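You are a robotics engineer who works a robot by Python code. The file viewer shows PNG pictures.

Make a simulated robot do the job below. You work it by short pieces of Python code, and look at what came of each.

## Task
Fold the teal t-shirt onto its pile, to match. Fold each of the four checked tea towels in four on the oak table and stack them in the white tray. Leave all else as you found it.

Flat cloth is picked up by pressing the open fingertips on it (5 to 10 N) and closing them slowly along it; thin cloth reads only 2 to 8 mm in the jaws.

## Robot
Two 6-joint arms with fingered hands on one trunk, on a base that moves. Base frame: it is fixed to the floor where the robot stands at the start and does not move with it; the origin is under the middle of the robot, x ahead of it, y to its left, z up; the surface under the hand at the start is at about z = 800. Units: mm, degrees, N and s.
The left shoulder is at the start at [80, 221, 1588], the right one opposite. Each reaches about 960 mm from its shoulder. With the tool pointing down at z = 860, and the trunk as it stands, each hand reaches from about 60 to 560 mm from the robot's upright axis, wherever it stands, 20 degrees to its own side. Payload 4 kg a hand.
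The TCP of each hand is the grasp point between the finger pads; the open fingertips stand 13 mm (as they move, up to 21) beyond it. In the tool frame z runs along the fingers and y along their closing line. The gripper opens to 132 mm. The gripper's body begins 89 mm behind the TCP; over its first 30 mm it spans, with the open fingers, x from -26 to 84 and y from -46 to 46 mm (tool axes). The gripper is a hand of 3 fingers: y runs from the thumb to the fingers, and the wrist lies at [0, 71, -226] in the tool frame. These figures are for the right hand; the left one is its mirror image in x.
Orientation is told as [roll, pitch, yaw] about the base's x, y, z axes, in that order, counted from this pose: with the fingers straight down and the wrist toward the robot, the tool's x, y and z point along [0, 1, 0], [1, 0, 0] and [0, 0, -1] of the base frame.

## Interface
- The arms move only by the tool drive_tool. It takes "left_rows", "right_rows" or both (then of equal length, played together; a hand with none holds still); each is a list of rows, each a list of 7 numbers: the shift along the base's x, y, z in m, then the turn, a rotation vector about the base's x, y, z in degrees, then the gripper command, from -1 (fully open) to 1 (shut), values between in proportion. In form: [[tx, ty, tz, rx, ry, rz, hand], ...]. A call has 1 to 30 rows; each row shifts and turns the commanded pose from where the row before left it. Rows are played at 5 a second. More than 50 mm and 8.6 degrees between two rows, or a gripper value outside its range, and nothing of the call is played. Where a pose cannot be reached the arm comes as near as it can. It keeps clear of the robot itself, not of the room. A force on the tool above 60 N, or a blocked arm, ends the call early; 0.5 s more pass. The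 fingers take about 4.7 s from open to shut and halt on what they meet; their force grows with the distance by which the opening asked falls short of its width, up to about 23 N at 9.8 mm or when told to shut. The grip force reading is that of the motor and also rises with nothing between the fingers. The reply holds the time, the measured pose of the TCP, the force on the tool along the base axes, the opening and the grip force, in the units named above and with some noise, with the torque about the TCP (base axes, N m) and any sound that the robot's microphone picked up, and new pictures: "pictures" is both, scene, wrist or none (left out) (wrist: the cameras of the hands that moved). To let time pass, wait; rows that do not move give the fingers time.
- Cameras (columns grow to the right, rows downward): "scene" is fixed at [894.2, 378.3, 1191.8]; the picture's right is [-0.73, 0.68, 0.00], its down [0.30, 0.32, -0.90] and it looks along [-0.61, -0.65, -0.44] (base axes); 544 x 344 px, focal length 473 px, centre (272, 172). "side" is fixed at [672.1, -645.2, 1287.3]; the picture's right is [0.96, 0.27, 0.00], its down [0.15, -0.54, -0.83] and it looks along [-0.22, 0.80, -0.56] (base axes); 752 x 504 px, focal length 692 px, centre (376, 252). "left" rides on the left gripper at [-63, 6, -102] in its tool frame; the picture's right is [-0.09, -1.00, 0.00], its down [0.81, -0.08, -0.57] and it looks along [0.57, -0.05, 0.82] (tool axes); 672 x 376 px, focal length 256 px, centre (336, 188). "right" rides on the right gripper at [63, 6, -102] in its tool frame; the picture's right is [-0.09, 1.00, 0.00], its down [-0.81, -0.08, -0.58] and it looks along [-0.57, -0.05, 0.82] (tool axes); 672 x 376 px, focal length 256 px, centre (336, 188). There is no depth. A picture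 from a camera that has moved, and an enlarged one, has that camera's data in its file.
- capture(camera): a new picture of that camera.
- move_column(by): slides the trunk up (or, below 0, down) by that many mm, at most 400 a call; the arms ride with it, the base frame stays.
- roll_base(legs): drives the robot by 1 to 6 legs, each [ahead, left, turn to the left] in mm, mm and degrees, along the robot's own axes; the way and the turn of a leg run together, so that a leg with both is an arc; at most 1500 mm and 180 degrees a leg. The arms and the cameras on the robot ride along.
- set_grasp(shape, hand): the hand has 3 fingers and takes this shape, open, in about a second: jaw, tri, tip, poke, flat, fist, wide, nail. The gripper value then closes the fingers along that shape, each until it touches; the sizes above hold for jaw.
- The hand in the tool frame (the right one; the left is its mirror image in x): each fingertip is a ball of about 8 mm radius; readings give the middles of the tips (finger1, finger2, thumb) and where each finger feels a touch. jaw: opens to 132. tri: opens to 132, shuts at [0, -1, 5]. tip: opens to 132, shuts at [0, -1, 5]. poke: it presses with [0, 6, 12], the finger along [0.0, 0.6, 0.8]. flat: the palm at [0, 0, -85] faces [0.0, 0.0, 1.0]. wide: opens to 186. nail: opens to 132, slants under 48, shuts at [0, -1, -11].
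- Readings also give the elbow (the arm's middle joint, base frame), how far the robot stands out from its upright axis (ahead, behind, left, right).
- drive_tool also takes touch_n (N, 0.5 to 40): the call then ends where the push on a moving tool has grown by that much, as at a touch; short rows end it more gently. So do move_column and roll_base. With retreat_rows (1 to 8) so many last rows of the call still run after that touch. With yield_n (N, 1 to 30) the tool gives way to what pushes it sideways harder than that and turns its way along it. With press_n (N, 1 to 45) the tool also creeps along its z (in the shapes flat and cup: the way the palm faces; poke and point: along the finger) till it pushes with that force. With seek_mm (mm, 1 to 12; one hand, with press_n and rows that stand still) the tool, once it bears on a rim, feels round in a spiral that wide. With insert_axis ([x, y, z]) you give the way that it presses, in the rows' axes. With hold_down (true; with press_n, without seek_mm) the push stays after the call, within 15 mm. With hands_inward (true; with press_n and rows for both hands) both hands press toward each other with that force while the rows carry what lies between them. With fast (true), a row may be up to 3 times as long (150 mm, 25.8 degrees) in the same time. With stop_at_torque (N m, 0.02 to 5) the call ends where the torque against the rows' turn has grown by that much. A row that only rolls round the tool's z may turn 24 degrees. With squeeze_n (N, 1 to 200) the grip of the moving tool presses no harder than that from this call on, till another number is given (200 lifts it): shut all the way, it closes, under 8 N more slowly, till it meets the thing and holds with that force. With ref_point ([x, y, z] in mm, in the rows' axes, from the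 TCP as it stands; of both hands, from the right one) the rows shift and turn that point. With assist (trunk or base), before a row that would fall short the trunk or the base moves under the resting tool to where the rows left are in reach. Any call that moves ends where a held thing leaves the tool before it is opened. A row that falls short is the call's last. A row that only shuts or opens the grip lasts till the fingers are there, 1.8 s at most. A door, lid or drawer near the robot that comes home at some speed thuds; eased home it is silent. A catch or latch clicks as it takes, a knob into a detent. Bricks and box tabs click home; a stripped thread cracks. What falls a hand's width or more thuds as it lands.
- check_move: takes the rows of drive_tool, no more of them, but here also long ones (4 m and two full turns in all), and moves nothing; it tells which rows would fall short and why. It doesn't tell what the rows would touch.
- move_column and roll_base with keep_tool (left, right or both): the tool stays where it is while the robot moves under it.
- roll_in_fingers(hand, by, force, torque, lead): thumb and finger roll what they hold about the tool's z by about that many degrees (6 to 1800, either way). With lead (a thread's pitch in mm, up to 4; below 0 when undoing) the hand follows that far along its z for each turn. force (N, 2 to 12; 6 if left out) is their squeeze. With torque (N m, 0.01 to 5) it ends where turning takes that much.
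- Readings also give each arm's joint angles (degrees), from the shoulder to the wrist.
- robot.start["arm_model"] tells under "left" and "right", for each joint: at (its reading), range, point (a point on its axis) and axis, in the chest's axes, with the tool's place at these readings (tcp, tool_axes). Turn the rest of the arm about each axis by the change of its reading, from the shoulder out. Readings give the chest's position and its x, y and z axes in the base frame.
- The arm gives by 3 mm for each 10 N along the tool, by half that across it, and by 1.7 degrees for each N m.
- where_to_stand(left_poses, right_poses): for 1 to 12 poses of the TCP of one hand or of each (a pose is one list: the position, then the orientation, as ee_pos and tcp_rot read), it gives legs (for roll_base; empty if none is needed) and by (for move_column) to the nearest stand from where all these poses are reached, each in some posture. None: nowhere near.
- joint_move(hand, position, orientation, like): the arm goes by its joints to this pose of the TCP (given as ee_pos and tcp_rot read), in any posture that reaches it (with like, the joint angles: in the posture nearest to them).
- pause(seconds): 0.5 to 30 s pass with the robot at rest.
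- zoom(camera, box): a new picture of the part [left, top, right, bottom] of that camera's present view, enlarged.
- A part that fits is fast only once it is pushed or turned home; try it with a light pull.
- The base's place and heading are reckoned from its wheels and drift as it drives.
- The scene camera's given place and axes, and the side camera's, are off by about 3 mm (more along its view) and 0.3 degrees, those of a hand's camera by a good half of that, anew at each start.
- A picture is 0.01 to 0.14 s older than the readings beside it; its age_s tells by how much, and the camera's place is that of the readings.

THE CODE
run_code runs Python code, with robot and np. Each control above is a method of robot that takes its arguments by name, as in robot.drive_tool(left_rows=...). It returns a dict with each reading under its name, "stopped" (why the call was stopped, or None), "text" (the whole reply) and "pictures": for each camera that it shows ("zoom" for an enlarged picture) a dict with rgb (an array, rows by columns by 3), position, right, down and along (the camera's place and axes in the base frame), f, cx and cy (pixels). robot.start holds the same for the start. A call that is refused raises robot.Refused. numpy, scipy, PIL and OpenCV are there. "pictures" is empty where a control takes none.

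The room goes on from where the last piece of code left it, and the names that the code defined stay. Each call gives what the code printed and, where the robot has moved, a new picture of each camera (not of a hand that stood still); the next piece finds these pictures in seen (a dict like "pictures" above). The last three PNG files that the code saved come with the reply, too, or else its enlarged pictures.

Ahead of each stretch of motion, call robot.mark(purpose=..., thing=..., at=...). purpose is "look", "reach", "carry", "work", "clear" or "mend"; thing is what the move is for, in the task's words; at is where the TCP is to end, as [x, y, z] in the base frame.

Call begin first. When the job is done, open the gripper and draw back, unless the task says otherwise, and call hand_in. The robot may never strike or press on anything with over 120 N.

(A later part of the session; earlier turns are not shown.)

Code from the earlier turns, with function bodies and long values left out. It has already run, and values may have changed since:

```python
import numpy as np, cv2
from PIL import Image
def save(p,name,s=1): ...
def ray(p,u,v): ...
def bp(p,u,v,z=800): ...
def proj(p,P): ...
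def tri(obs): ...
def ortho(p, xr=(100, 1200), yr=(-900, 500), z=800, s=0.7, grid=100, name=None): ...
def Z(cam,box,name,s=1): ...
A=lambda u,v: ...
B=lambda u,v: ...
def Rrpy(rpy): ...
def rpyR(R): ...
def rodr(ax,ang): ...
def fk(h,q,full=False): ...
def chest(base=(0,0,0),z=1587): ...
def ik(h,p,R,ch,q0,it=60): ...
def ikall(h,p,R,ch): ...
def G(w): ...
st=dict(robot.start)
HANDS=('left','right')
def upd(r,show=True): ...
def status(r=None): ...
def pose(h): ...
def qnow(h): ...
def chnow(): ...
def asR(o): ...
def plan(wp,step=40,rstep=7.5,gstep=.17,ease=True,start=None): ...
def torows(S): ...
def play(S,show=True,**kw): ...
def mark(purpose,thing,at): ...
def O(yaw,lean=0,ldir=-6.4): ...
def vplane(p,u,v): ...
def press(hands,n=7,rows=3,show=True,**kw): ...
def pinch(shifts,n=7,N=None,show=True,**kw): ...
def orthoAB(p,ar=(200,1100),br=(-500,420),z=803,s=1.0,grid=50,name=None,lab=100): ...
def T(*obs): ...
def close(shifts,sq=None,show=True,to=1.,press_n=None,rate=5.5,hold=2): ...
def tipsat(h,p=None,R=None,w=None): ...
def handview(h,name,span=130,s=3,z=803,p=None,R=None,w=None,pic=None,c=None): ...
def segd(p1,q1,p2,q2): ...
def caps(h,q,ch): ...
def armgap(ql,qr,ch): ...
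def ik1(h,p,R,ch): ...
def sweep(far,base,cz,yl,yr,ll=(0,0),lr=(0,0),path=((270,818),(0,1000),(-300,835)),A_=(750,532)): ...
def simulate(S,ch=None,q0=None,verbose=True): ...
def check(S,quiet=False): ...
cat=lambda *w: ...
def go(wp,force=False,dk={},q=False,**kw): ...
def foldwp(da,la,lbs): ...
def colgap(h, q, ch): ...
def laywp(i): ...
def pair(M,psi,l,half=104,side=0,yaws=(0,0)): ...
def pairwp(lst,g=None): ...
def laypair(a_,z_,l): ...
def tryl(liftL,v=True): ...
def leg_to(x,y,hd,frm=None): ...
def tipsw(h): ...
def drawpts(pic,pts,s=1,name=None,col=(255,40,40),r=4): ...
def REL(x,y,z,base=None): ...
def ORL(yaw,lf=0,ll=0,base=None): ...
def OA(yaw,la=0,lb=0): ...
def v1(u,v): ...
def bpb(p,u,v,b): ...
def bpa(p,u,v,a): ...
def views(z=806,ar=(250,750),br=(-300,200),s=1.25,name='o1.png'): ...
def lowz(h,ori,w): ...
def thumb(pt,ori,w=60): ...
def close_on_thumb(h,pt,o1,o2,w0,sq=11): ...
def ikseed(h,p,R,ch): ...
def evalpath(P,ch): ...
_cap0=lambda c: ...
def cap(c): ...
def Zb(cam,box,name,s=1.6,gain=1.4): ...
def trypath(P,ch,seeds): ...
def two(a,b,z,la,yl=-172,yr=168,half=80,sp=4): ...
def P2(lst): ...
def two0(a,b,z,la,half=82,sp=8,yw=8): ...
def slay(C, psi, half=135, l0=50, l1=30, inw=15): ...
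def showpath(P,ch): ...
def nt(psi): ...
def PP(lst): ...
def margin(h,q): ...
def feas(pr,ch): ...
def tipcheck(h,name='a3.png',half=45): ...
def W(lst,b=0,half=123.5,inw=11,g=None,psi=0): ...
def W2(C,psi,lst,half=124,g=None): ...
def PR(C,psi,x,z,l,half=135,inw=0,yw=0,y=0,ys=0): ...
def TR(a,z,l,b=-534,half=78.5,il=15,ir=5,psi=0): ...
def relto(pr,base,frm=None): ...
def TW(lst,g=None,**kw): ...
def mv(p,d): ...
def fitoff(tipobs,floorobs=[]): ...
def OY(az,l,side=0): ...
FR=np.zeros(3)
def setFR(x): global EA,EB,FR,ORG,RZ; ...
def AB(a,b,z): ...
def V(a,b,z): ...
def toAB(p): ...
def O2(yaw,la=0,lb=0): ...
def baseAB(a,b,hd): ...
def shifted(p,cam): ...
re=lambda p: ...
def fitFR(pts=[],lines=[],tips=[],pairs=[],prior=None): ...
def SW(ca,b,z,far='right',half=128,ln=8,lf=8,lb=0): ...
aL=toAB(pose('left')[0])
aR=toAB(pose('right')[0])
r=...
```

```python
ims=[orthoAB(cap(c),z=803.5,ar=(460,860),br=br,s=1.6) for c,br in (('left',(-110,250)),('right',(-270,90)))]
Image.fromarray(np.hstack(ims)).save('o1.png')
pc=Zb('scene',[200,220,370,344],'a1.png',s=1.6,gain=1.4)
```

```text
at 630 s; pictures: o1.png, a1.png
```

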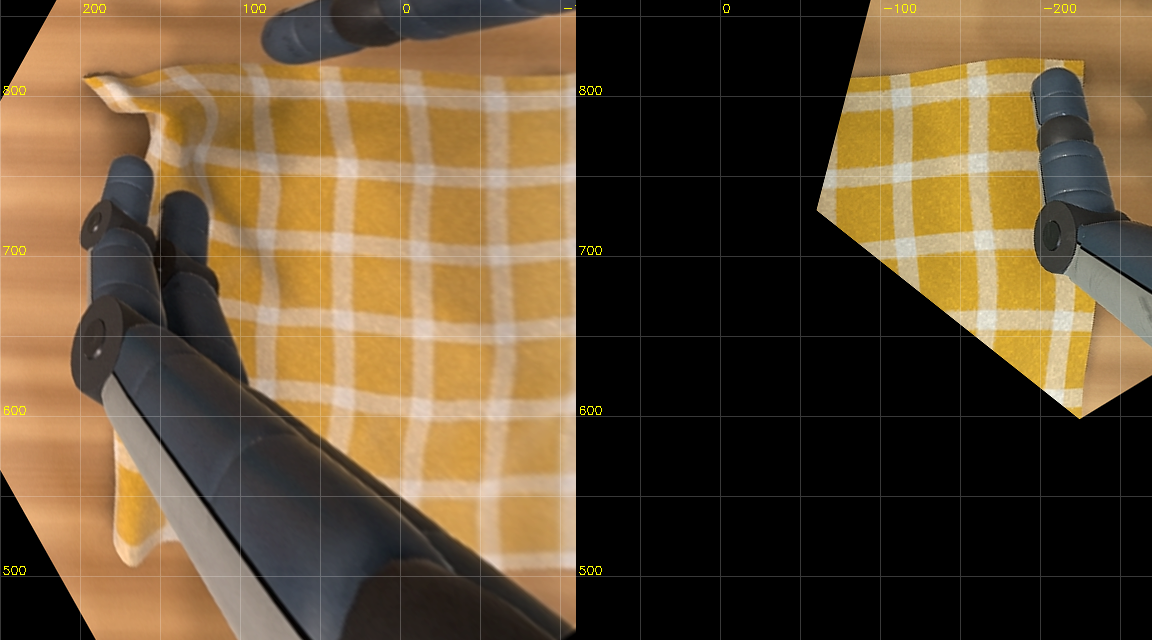

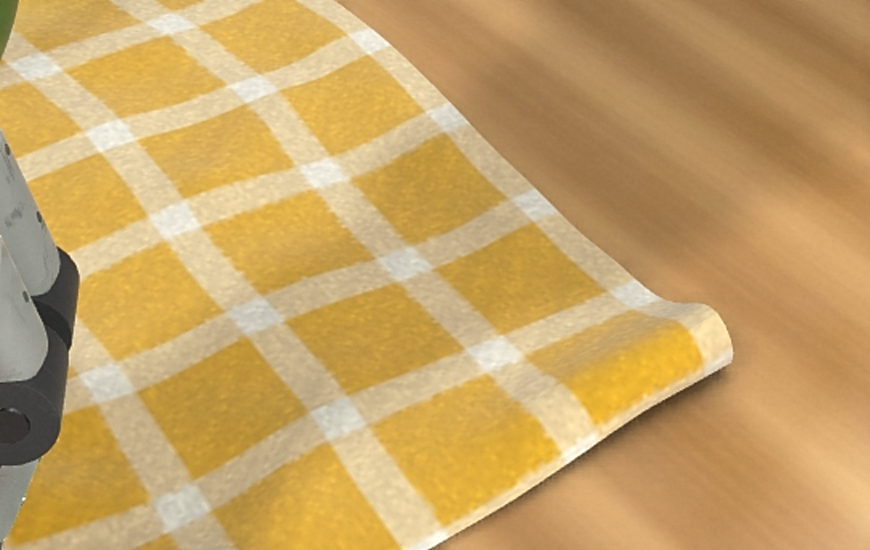

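```python
d=V(8,-12,0); setFR([FR[0]+d[0],FR[1]+d[1],FR[2]])
print('base',toAB([*st['robot x, y, heading'][:2],0]).round(),st['robot x, y, heading'][2]-FR[2])
def SW(ca,b,z,far='right',half=126,ln=8,lf=8,lb=0,psi=0):
    o={}; n,t=nt(psi)
    for h in HANDS:
        s=1 if h==far else -1; p=np.array([ca,b])+s*half*n; v=(lf if h==far else ln)*n+lb*t
        o[h]=(AB(p[0],p[1],z),OA(psi+(90 if h=='left' else -90),v[0],v[1]))
    return o
for cz in (1587,1547):
    ch=chest(st['robot x, y, heading'],cz); s=''
    for ca,b,z,ln,lf,lb in ((651,9,816,6,8,0),(651,9,816,6,12,0),(651,9,930,12,14,0),(651,9,1050,26,24,0),(630,110,1040,26,24,6),(630,0,930,18,14,14),(630,-90,830,12,14,18)):
        s+=' '+str(feas(SW(ca,b,z,ln=ln,lf=lf,lb=lb),ch))
    print(cz,s)
```

```text
base [222. -18.   0.] -6.612136244371351
1587  None (101, 100, 17) (107, 113, 40) (80, 130, 18) (98, 103, 14) (94, 132, 34) (86, 109, 24)
1547  (110, 101, 39) (101, 101, 44) (99, 113, 32) (72, 130, 11) (97, 103, 7) (89, 133, 33) (53, 111, 24)
at 630 s; pictures: none, as the robot has not moved
```

```python
gL=(AB(527,12,819),OA(90,6,1)); gR=(AB(776,8,820),OA(-90,14,-2))
mark('reach','yellow tea towel',gR[0])
r=go({'left':[(AB(660,120,905),OA(118,9,-1),G(54)),(AB(540,25,860),OA(93,7,1),G(56)),gL+(G(56),)],
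      'right':[(AB(795,-110,905),OA(-50,26,2),G(52)),(AB(779,-5,858),OA(-87,16,-2),G(56)),gR+(G(56),)]},step=28,rstep=8)
if r is not None:
    r=press(HANDS,7,rows=5)
    ims=[handview(h,None,span=110,s=2.6) for h in HANDS]; Image.fromarray(np.hstack(ims)).save('o1.png')
```

```text
left n 14 maxerr 0.0@0 qmin [-32. -19.  76.  39. -57.  96.] qmax [  4.   3.  96.  42. -43. 118.] dq 6 elbow z 1210
right n 14 maxerr 0.2@14 qmin [-24.   8.  30.  15. -84.  11.] qmax [ -3.  26.  73.  51. -39.  80.] dq 11 elbow z 1221
  arm gap 83@11
t 634.1 stopped None base [220.1, -79.5, -8.5] chest [222.9, -79.4, 1586.8]
  left [526.2, -94.4, 819.3] [-6.0, -0.9, 81.8] F [-0.2, 0.0, 1.2] w 55.1 gf 0.1 q [-32. -16.  82.  42. -48.  96.]
  right [772.2, -134.4, 819.6] [13.8, -1.7, -98.7] F [0.2, 0.2, -0.2] w 55.1 gf 0.0 q [-24.  25.  31.  51. -39.  73.]
    left joints allow a turn about the tool's z of [300.0, -30.0]
    right joints allow a turn about the tool's z of [40.0, -20.0]
t 635.4 stopped None base [220.0, -79.5, -8.5] chest [221.1, -79.2, 1586.9]
  left [526.8, -94.2, 815.8] [-6.0, -1.0, 81.8] F [-0.9, 0.2, 3.9] w 55.1 gf 0.0 q [-32. -15.  81.  42. -47.  96.]
  right [774.1, -134.4, 816.7] [13.7, -1.8, -98.8] F [-2.7, 0.6, 7.7] w 55.3 gf 0.1 q [-24.  28.  26.  53. -38.  70.]
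    left_mean force [-0.22, 0.0, 1.73]
    right_mean force [-1.69, 0.04, 4.99]
    right_touch [None, [-15.7, 36.2, 13.1], [-4.4, -39.7, 13.5]]
    left joints allow a turn about the tool's z of [300.0, -30.0]
    right joints allow a turn about the tool's z of [40.0, -10.0]
at 635 s; pictures: scene, right, left, side, o1.png
```

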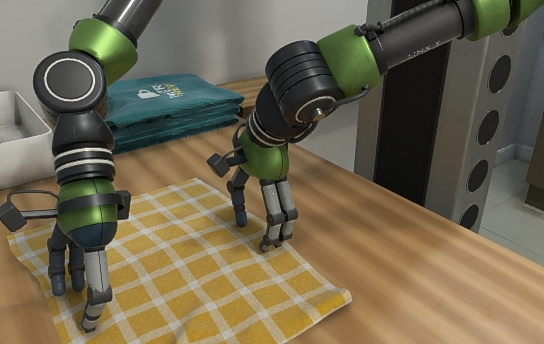

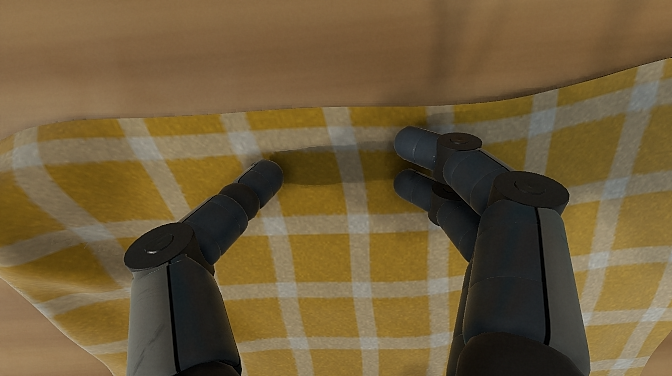

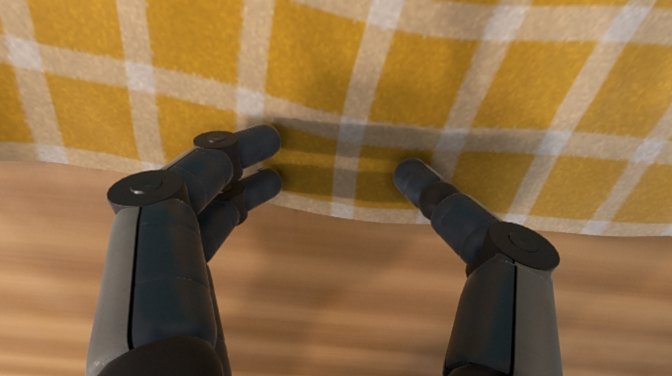

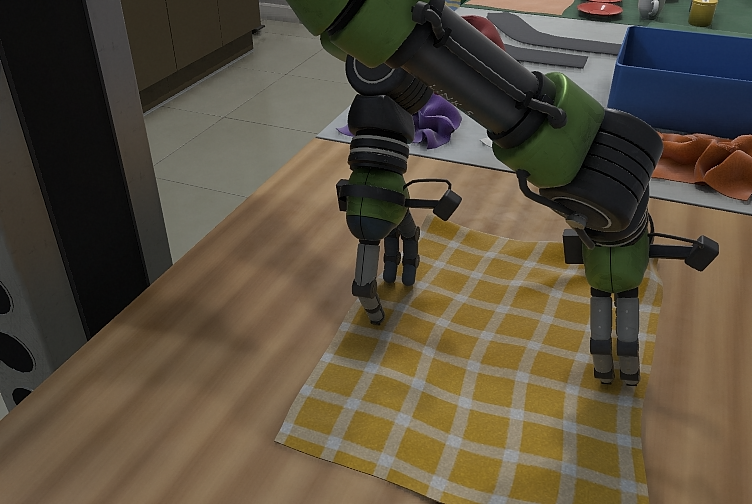

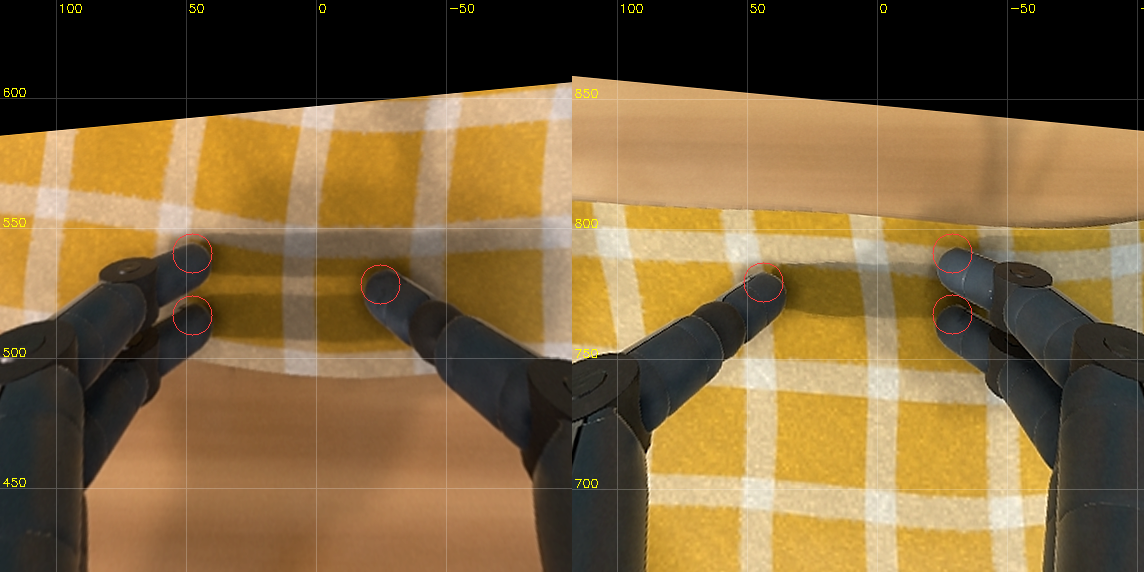

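```python
mark('work','yellow tea towel',AB(776,10,1050))
r=press(HANDS,7,rows=2,show=False)
r=close({'left':[0,0,0],'right':[0,0,0]},sq=12,press_n=7)
if min(st[h+'_grasp_force'] for h in HANDS)>8:
    def SWW(lst,g=None,**kw):
        prs=[SW(ca,b,z,ln=ln,lf=lf,lb=lb,**kw) for ca,b,z,ln,lf,lb in lst]; return {h:[x[h]+(g,) for x in prs] for h in HANDS}
    r=go(SWW([(652,10,840,7,14,0),(650,10,930,12,15,0),(645,10,1010,22,22,0),(640,25,1055,27,25,0)],half=126,psi=-1),step=20,rstep=5)
    pc=Zb('scene',[20,20,340,330],'a1.png',s=2.2,gain=1.4)
```

```text
(stop while closing) [23.0, 21.8]
t 641.9 stopped None base [220.1, -79.5, -8.5] chest [221.5, -79.2, 1586.8]
  left [528.5, -95.0, 813.8] [-5.8, -1.5, 81.8] F [0.1, 1.7, 7.4] w 9.7 gf 11.6 q [-32. -14.  80.  42. -47.  96.]
  right [776.5, -134.8, 816.0] [13.8, -2.1, -98.7] F [-1.1, -0.7, 5.4] w 6.1 gf 12.1 q [-24.  29.  24.  54. -37.  68.]
    left_mean force [0.47, 0.87, 6.64]
    right_mean force [-1.85, -1.0, 6.58]
    right_touch [None, [-15.3, 6.9, 12.2], None]
    left joints allow a turn about the tool's z of [300.0, -30.0]
    right joints allow a turn about the tool's z of [40.0, 0.0]
  tips left [[-12.0, 8.1, 3.1], [12.0, 9.8, 3.2], [-0.1, -6.6, 1.0]]
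  tips right [[11.3, 4.6, 2.7], [-11.3, 9.2, 3.0], [0.1, -3.2, -0.1]]
left n 14 maxerr 0.1@1 qmin [-43. -36.  80.  18. -55.  96.] qmax [-31. -14. 132.  42. -47. 116.] dq 5 elbow z 1214
right n 14 maxerr 0.1@14 qmin [-27.   6.  19.  27. -65.  65.] qmax [-23.  31.  98.  57. -36. 106.] dq 11 elbow z 1218
  arm gap 84@14
t 643.2 stopped stopped in row 4 (right hand): the held thing left the tool; the commanded pose is now the measured one base [220.1, -79.5, -8.5] chest [222.9, -79.4, 1586.8]
  left [524.4, -92.6, 867.7] [-8.8, 0.2, 80.7] F [0.1, 0.0, 0.0] w 5.0 gf 11.9 q [-32. -21.  94.  39. -51.  99.]
  right [771.8, -134.4, 868.3] [14.3, 0.1, -99.1] F [0.1, 0.2, -0.3] w 0.0 gf 9.5 q [-23.  16.  54.  43. -49.  86.]
    left joints allow a turn about the tool's z of [300.0, -30.0]
    right joints allow a turn about the tool's z of [40.0, -80.0]
    stopped in row 4 (right hand) the held thing left the tool; the commanded pose is now the measured one
t: 643.2
left_ee_pos: [524.4, -92.6, 867.7]
left_tcp_rot: [-8.8, 0.2, 80.7]
left_force: [0.1, 0.0, 0.0]
left_moment: [0.01, 0.04, 0.0]
left_gripper_width: 5.0
left_grasp_force: 11.9
left_shape: jaw
left_fingertips: [[-11.9, 4.1, 2.9], [12.5, 8.7, 2.6], [0.6, -4.1, -0.4]]
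left_joint angles: [-32.1, -20.6, 0.0, 94.5, 39.0, -51.1, 99.0]
left_elbow: [258.0, 190.0, 1222.0]
right_ee_pos: [771.8, -134.4, 868.3]
right_tcp_rot: [14.3, 0.1, -99.1]
right_force: [0.1, 0.2, -0.3]
right_moment: [0.0, 0.06, 0.01]
right_gripper_width: 0.0
right_grasp_force: 9.5
right_shape: jaw
right_fingertips: [[12.6, 5.4, 4.9], [-11.9, 4.9, 4.7], [-0.4, -4.9, 2.9]]
right_joint angles: [-23.0, 16.2, 0.0, 54.3, 42.8, -49.0, 85.8]
right_elbow: [404.0, -274.0, 1237.0]
left joints allow a turn about the tool's z of: [300.0, -30.0]
right joints allow a turn about the tool's z of: [40.0, -80.0]
trunk travel left (down, up): [-839.0, 1.0]
robot x, y, heading: [220.1, -79.5, -8.5]
stands out: [610.0, 290.0, 350.0, 310.0]
chest position: [222.9, -79.4, 1586.8]
chest axes: [[0.9894, -0.1455, -0.0018], [0.1455, 0.9894, -0.0004], [0.0018, 0.0001, 1.0]]
stopped in row 4 (right hand): the held thing left the tool; the commanded pose is now the measured one
at 643 s; pictures: scene, right, left, side, a1.png
```

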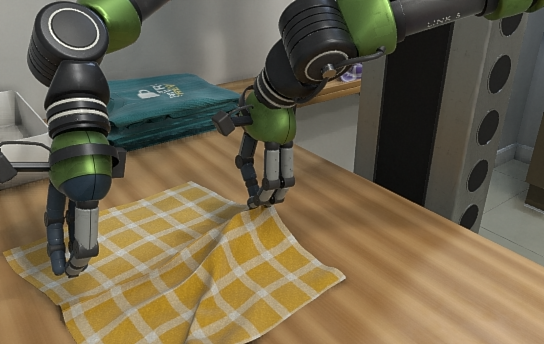

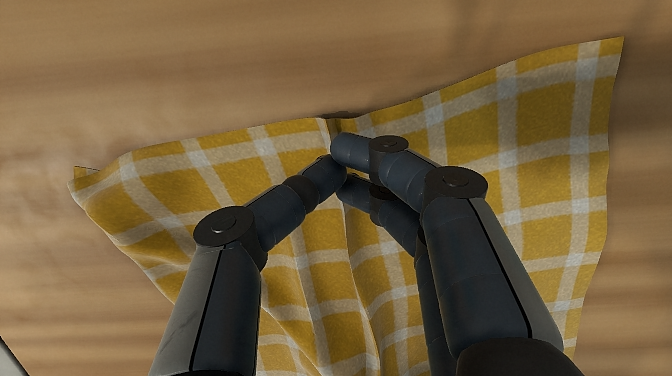

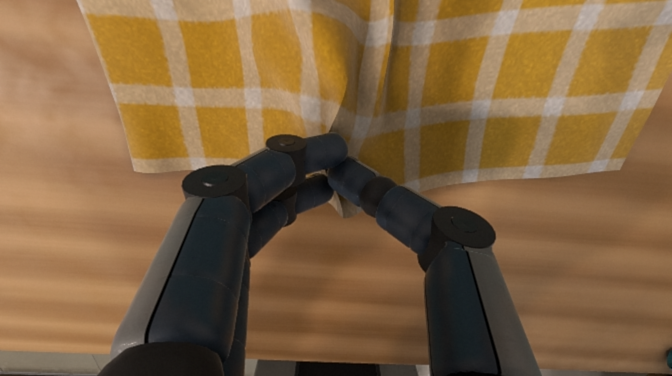

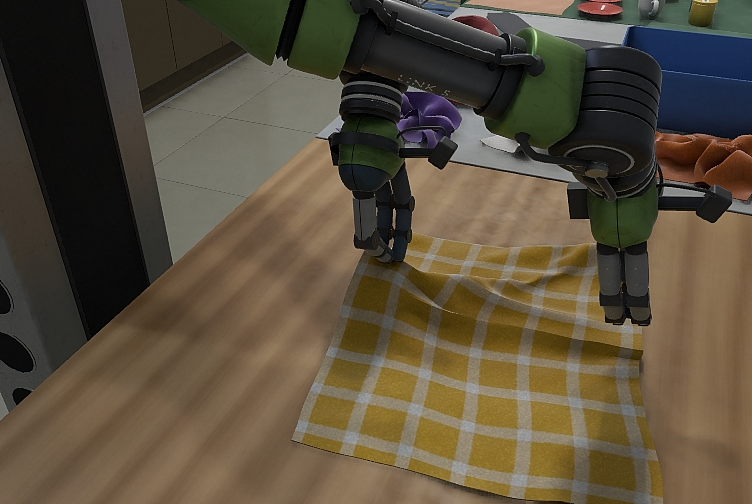

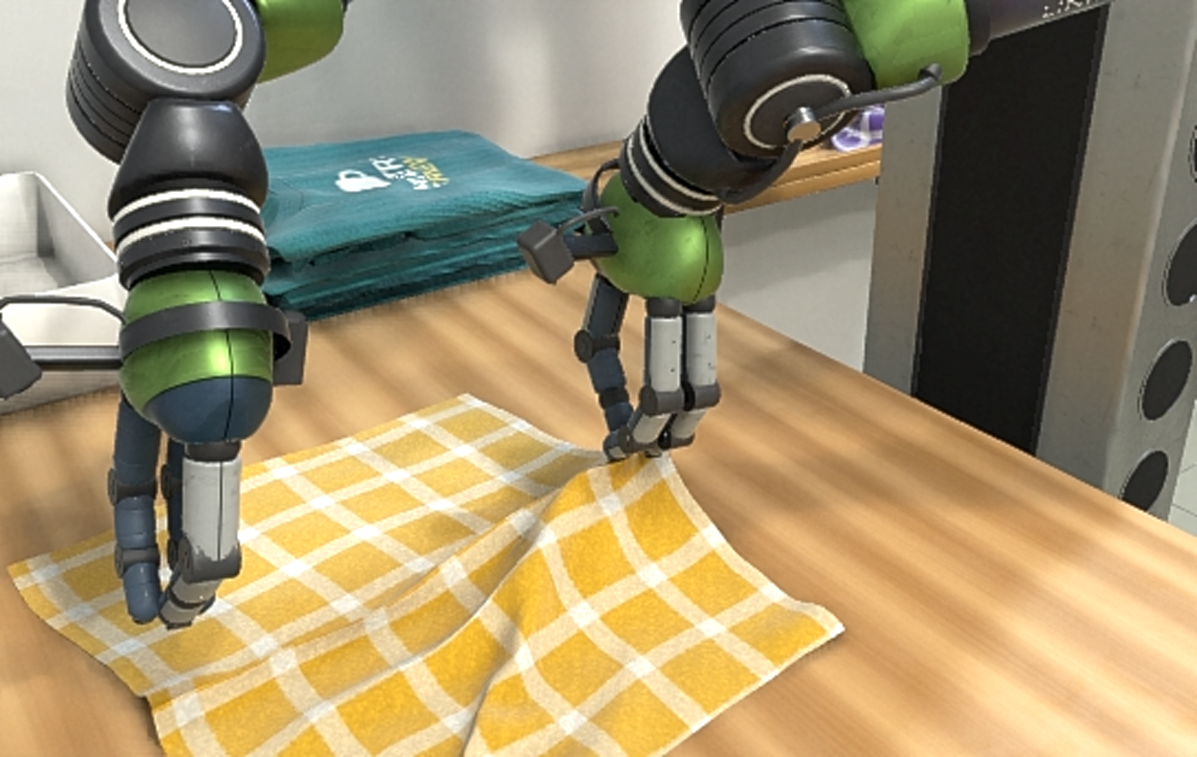

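```python
ps=Zb('side',[330,215,450,305],'a1.png',s=1.2,gain=1.7)
ps2_=Zb('side',[560,280,680,400],'a2.png',s=1.2,gain=1.7)
views(z=803,ar=(440,860),br=(-260,260),s=1.15)
```

```text
at 643 s; pictures: a1.png, a2.png, o1.png
```

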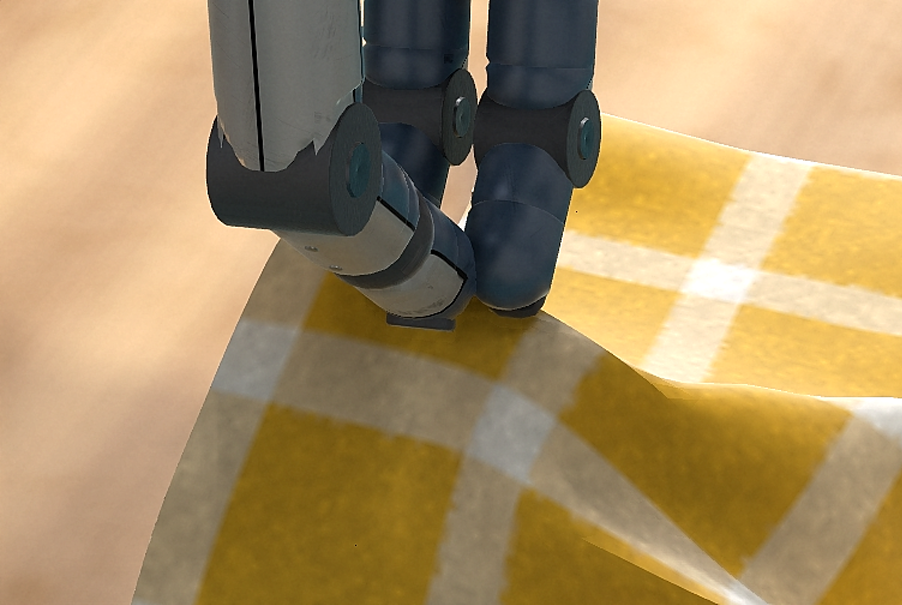

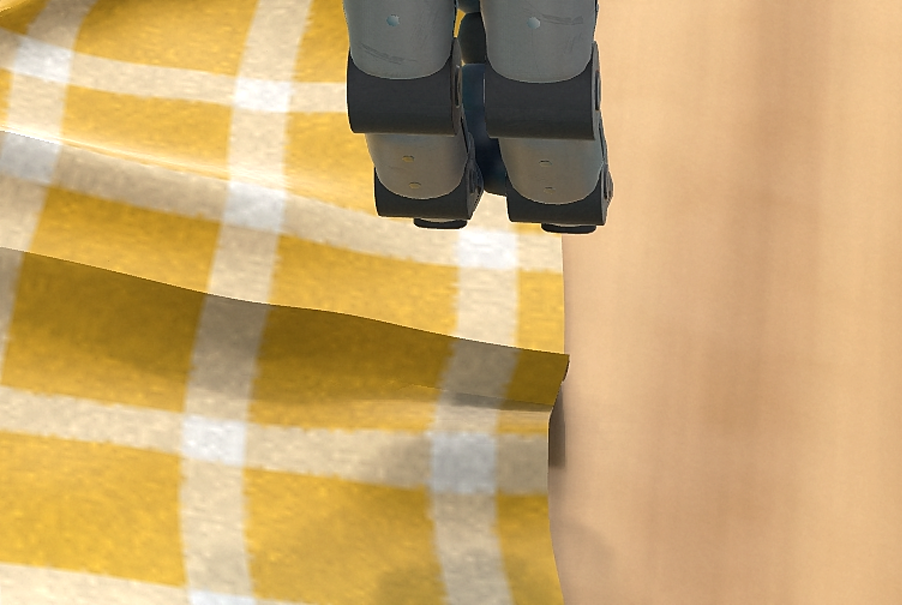

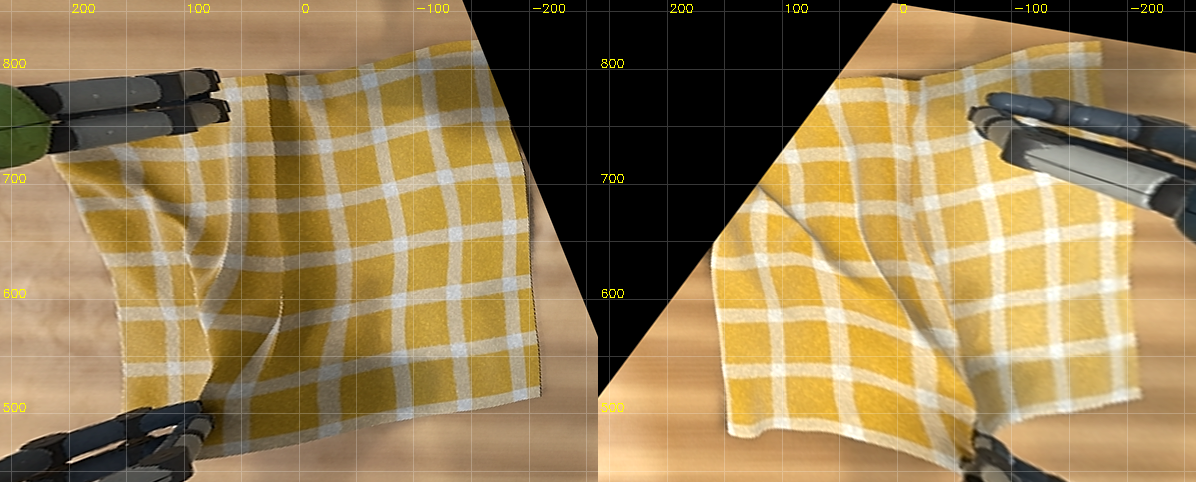

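```python
mark('mend','yellow tea towel',AB(765,25,820))
r=go({'right':[(AB(765,22,893),OA(-90,5,-1),G(50))],'left':[(AB(527,11,868),OA(90,3,0),None)]},step=16,gstep=.2,q=True)
r=robot.move_column(by=-50); upd(r)
ims=[handview(h,None,span=130,s=2.3) for h in HANDS]; Image.fromarray(np.hstack(ims)).save('a1.png')
views(z=803,ar=(440,860),br=(-260,260),s=1.15)
```

```text
t 644.8 stopped None base [220.1, -79.5, -8.5] chest [223.0, -79.4, 1586.8]
  left [526.0, -94.8, 868.2] [-3.3, -0.2, 81.5] F [0.0, 0.2, 0.3] w 3.1 gf 11.6 q [-30. -18.  93.  39. -57. 102.]
  right [762.7, -118.0, 893.3] [5.0, -0.9, -98.6] F [0.1, -0.7, -1.4] w 49.0 gf 0.2 q [-24.  20.  55.  40. -59.  96.]
    left joints allow a turn about the tool's z of [310.0, -40.0]
    right joints allow a turn about the tool's z of [50.0, -60.0]
t 646.2 stopped None base [220.1, -79.5, -8.5] chest [222.4, -79.4, 1536.9]
  left [525.7, -94.4, 818.5] [-3.3, -0.2, 81.5] F [0.0, 0.5, 1.0] w 3.1 gf 11.9 q [-30. -18.  93.  39. -57. 102.]
  right [762.7, -118.1, 843.7] [5.0, -0.9, -98.6] F [0.0, -0.5, -0.3] w 49.3 gf 0.0 q [-24.  20.  55.  40. -59.  96.]
at 646 s; pictures: scene, right, left, side, a1.png, o1.png
```

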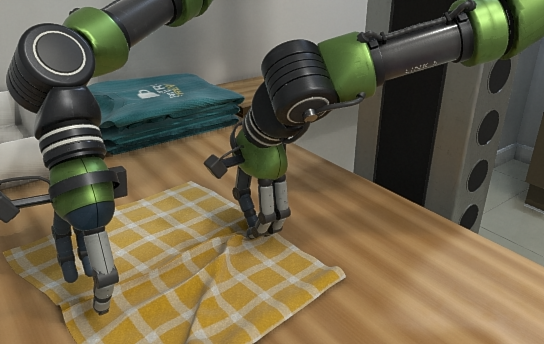

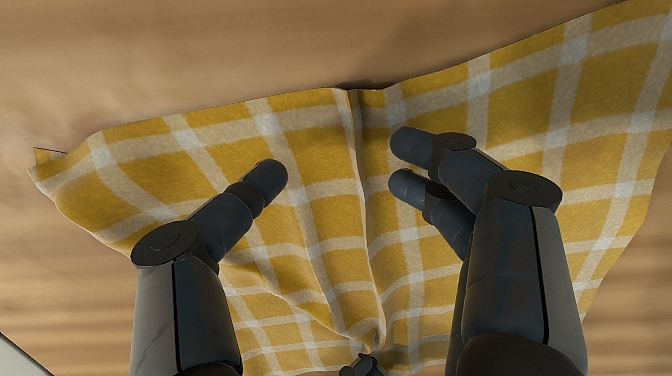

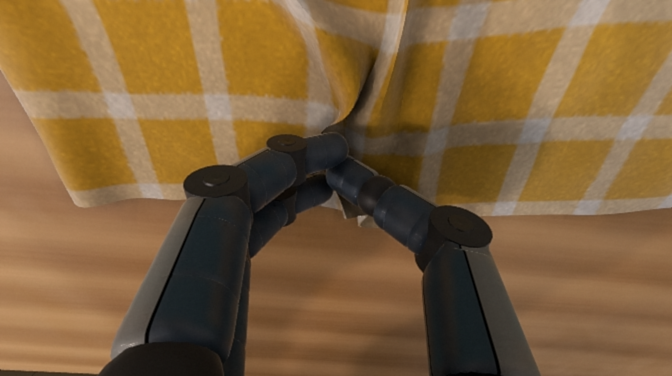

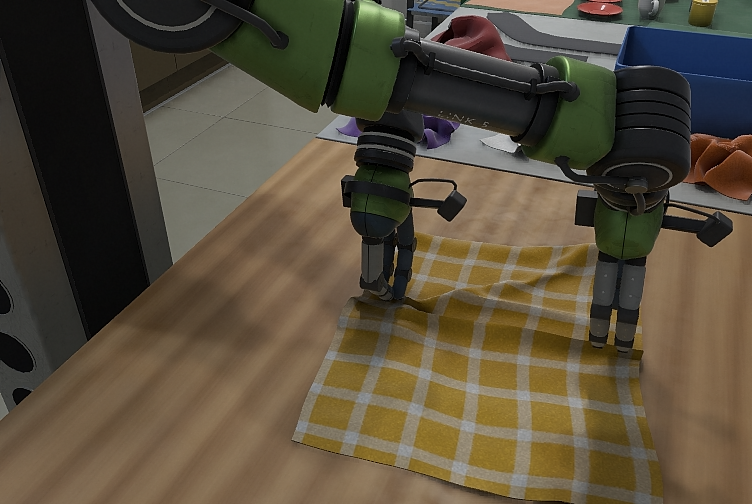

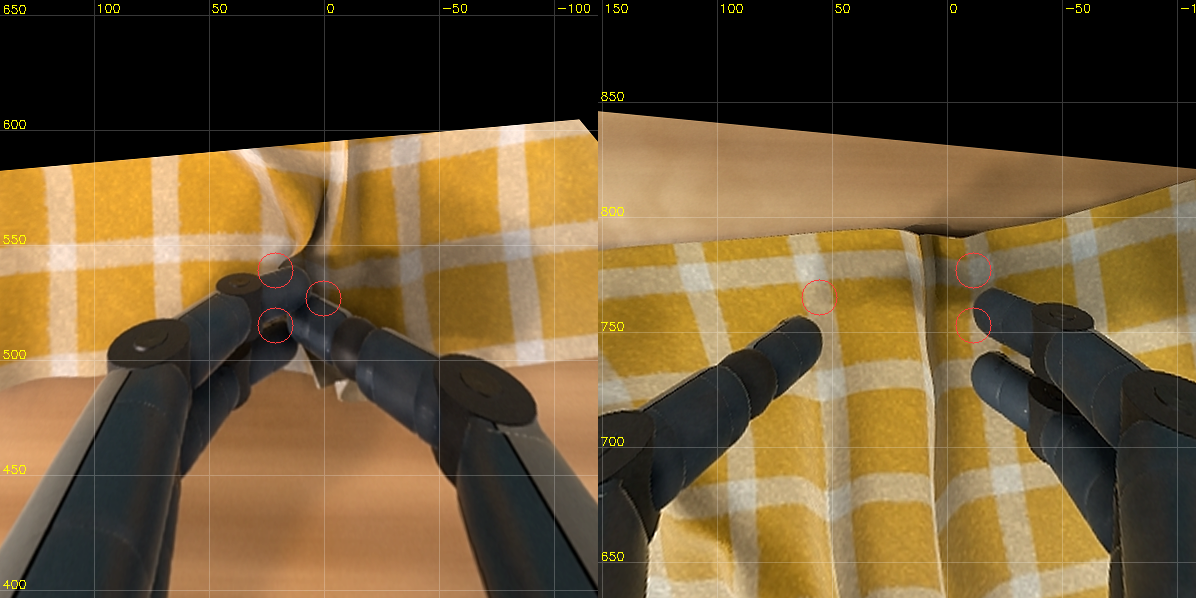

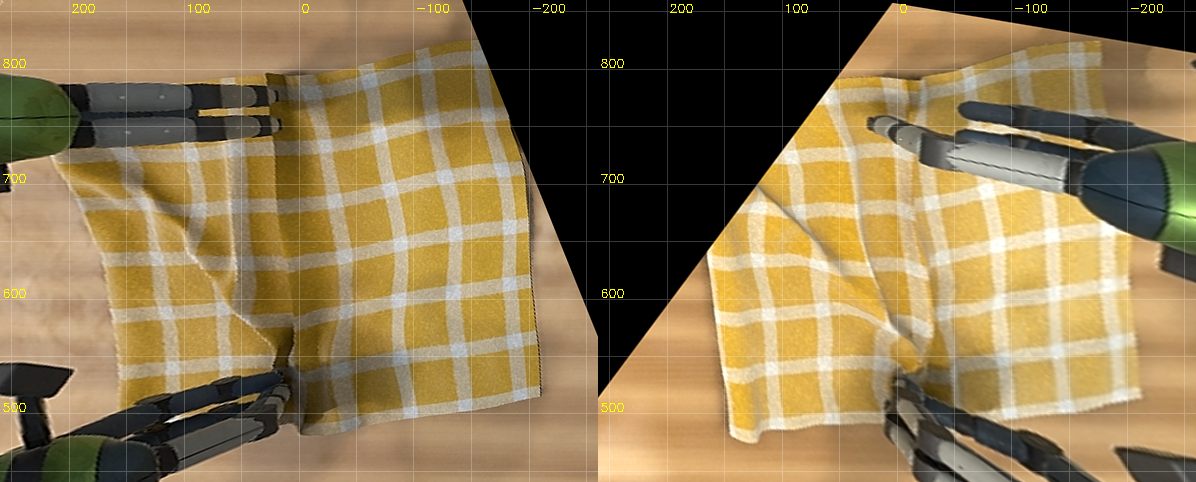

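```python
r=go({'left':[(AB(527,8,822),OA(90,3,0),G(30)),(AB(527,0,832),OA(90,3,0.5),G(72))],
      'right':[(AB(763,26,838),OA(-90,4,-1),G(65)),(AB(761,29,830),OA(-90,4,-.6),G(80))]},step=12,gstep=.2,q=True)
ims=[handview(h,None,span=130,s=2.3) for h in HANDS]; Image.fromarray(np.hstack(ims)).save('a1.png')
```

```text
t 648.2 stopped None base [220.1, -79.5, -8.5] chest [222.7, -79.4, 1536.8]
  left [524.0, -105.5, 831.9] [-2.8, -0.5, 82.0] F [0.0, 0.5, -0.1] w 71.5 gf 0.0 q [-32. -17.  95.  37. -58. 107.]
  right [760.4, -111.0, 829.6] [4.1, -1.1, -98.0] F [0.0, -0.6, -0.1] w 80.6 gf 0.0 q [-24.  22.  50.  41. -57.  94.]
    left joints allow a turn about the tool's z of [110.0, -40.0]
    right joints allow a turn about the tool's z of [50.0, -40.0]
at 648 s; pictures: scene, right, left, side, a1.png
```

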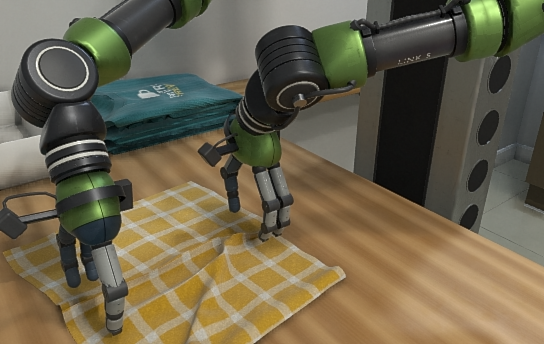

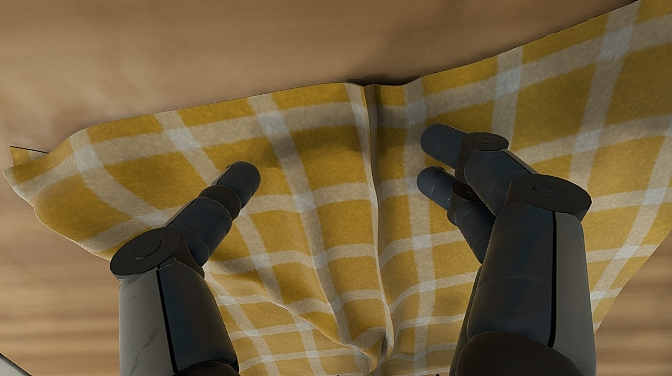

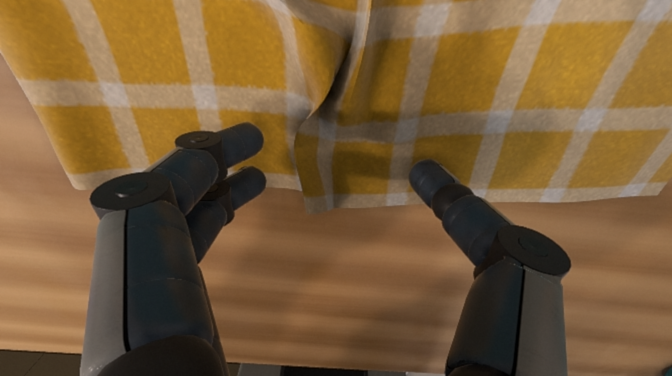

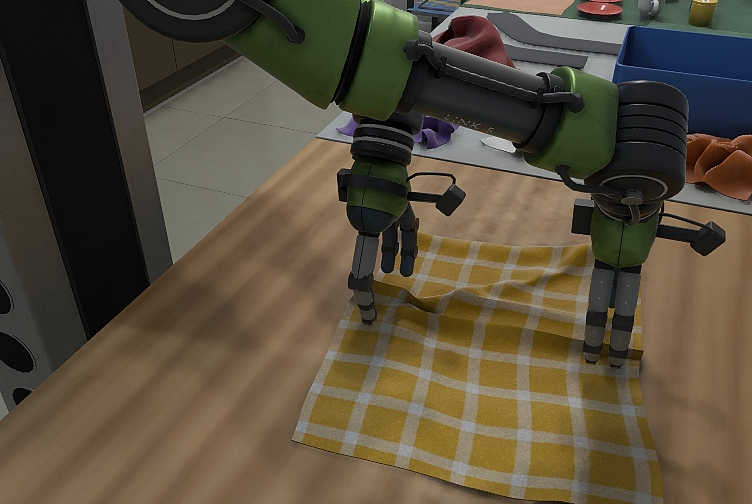

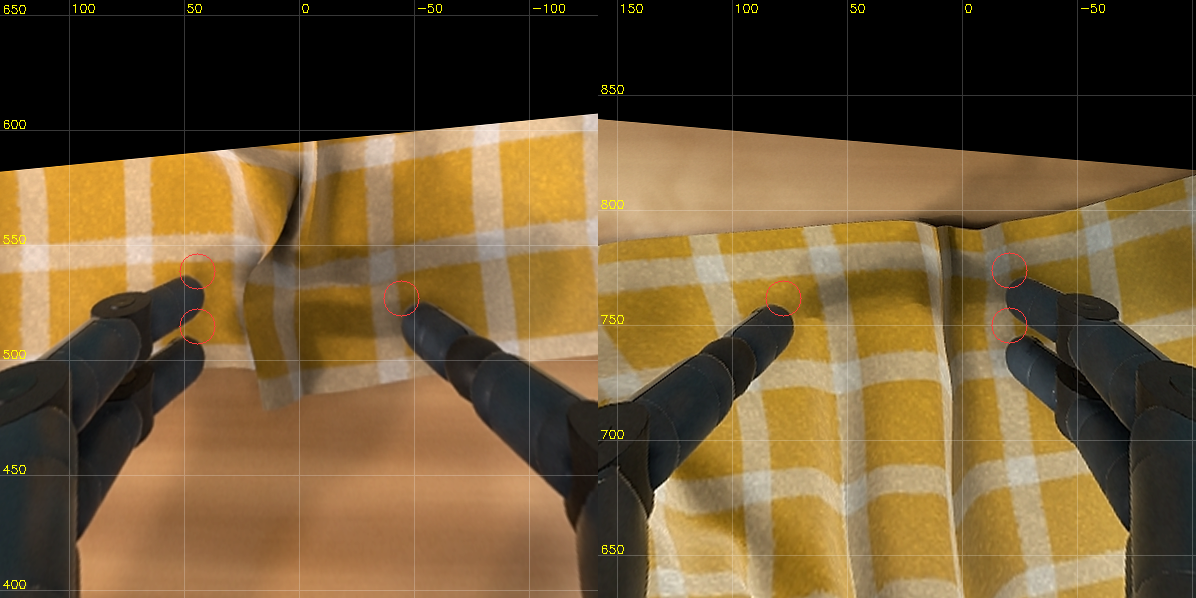

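```python
import inspect
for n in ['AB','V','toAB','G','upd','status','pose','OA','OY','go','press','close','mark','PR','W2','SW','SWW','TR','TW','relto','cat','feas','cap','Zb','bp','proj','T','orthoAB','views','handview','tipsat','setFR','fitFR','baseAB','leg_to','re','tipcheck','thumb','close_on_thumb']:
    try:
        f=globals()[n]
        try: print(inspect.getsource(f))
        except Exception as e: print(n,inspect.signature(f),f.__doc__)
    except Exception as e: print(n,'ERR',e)
status()
```

```text
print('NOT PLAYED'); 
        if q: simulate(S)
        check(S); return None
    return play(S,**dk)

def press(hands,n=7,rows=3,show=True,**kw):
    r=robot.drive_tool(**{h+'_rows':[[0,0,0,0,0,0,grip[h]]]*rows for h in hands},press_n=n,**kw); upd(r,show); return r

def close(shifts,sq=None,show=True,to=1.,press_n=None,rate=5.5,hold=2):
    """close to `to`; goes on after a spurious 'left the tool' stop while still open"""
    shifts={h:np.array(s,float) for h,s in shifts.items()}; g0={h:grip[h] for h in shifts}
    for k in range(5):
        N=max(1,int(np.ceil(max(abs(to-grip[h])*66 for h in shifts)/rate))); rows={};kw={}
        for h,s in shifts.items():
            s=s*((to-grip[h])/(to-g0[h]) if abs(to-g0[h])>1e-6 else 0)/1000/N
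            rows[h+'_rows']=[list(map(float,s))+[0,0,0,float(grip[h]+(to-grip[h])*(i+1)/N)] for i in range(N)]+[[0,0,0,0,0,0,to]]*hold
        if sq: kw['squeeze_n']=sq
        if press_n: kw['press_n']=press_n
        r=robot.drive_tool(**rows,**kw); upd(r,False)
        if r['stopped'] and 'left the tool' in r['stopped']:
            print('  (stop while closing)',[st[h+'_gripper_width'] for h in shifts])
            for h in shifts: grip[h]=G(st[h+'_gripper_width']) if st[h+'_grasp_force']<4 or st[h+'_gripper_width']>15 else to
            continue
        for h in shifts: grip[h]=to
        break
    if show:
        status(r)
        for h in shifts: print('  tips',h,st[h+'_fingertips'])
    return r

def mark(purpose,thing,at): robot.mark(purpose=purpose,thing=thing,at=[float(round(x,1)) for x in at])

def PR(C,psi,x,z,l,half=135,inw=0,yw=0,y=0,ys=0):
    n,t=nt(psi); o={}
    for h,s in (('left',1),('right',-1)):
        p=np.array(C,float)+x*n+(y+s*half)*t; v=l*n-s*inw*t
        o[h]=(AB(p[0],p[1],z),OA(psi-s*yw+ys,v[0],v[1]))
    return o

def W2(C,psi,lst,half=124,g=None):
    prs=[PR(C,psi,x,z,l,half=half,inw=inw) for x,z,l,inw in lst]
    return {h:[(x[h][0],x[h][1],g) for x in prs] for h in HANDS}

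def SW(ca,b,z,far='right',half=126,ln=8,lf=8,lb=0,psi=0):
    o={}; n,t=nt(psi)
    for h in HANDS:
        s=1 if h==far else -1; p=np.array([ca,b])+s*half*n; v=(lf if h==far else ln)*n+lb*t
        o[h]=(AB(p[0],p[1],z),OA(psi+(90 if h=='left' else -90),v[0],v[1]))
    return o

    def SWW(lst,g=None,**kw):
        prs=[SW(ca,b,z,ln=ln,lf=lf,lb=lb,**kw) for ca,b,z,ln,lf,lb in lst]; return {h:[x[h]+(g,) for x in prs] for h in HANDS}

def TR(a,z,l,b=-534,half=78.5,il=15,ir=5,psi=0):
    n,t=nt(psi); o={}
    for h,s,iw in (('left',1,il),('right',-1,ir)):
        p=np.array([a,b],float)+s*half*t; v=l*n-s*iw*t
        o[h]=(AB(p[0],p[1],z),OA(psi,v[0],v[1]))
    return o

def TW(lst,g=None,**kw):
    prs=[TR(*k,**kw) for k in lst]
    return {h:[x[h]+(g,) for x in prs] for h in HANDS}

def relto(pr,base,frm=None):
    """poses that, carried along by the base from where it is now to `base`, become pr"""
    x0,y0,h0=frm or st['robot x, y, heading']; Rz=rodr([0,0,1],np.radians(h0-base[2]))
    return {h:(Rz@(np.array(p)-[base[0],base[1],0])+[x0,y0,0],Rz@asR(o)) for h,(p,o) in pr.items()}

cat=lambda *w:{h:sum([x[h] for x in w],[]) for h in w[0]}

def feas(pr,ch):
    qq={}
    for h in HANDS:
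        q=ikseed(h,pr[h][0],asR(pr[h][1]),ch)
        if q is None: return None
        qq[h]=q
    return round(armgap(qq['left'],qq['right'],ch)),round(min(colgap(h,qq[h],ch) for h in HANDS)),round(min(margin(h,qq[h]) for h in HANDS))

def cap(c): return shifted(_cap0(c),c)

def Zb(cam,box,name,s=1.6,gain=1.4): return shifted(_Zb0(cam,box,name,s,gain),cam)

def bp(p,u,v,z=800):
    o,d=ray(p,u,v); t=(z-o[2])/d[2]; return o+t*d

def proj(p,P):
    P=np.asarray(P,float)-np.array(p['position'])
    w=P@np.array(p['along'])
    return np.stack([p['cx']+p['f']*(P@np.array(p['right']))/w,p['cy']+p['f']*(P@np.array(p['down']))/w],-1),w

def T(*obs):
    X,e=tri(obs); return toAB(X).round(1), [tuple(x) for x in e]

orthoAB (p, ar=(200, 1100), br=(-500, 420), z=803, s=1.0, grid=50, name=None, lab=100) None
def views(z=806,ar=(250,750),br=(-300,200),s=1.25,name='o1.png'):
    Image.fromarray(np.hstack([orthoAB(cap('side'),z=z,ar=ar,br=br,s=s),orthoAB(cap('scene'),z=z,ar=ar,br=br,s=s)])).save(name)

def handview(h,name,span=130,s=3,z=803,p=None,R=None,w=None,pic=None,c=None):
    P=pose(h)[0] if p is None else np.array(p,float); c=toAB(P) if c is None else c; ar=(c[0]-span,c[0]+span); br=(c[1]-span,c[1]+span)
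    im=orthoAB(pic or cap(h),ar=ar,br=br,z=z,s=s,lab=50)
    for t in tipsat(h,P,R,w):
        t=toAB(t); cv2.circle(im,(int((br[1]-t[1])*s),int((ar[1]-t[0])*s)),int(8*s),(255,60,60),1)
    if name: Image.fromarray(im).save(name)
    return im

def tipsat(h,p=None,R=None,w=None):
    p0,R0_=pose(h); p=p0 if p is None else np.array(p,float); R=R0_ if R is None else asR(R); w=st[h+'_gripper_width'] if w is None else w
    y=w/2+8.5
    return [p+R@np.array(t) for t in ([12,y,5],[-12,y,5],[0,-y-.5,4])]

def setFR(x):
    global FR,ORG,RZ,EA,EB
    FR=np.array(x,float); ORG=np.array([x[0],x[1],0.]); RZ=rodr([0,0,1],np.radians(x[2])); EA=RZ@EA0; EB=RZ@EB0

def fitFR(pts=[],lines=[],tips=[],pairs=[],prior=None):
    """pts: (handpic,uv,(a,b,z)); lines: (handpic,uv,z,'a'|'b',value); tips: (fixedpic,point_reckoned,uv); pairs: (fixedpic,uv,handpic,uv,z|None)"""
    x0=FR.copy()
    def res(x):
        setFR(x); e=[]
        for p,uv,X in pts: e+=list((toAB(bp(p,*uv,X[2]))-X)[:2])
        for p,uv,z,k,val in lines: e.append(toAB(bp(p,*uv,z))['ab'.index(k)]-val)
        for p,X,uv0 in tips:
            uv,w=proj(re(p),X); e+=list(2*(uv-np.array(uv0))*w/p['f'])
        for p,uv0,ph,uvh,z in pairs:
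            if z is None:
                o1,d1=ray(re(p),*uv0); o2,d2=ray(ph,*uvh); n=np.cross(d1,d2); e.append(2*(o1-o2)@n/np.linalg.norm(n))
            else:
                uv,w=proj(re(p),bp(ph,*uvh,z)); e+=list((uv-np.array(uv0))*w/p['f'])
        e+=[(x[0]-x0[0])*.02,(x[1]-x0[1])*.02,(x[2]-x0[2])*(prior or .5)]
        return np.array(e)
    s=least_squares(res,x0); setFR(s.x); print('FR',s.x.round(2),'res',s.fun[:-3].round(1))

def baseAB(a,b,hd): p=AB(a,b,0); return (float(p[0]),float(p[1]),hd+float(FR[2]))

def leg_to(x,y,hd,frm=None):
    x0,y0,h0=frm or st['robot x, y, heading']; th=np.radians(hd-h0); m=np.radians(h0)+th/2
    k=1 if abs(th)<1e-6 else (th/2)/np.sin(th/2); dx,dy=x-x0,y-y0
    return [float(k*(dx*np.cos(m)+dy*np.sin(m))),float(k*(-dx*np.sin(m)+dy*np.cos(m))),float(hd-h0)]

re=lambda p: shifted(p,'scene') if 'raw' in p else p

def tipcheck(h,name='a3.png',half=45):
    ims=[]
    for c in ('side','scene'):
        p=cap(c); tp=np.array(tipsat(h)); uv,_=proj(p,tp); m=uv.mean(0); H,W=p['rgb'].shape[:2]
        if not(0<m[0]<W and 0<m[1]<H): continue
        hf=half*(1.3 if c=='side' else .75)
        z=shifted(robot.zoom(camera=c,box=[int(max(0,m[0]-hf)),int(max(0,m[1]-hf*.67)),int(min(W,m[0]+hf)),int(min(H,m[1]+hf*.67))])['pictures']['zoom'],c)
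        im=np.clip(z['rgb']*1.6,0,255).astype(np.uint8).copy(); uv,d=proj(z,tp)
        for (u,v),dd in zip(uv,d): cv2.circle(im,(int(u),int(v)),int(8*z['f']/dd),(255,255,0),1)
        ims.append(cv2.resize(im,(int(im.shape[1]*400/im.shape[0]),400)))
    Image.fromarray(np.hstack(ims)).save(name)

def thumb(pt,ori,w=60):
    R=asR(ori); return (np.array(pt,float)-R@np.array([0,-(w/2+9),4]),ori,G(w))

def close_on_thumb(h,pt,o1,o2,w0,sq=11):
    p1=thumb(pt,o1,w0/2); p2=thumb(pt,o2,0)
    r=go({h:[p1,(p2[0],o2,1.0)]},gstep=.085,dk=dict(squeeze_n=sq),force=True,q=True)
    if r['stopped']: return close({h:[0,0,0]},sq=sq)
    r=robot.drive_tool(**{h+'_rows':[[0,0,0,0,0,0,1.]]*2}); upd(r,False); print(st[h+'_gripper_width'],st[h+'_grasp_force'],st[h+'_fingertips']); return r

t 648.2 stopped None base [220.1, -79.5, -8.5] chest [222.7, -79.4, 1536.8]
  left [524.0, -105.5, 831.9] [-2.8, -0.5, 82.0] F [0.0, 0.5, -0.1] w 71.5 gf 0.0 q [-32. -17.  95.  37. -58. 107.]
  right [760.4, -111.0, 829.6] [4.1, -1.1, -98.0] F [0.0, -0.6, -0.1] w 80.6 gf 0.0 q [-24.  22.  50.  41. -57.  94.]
at 648 s; pictures: none, as the robot has not moved
```

```python
views(z=806,ar=(400,900),br=(-300,250),s=1.25)
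Image.fromarray(np.hstack([cap('left')['rgb'],cap('right')['rgb']])).save('a2.png')
Image.fromarray(cap('side')['rgb']).save('a3.png')
```

```text
at 648 s; pictures: o1.png, a2.png, a3.png
```

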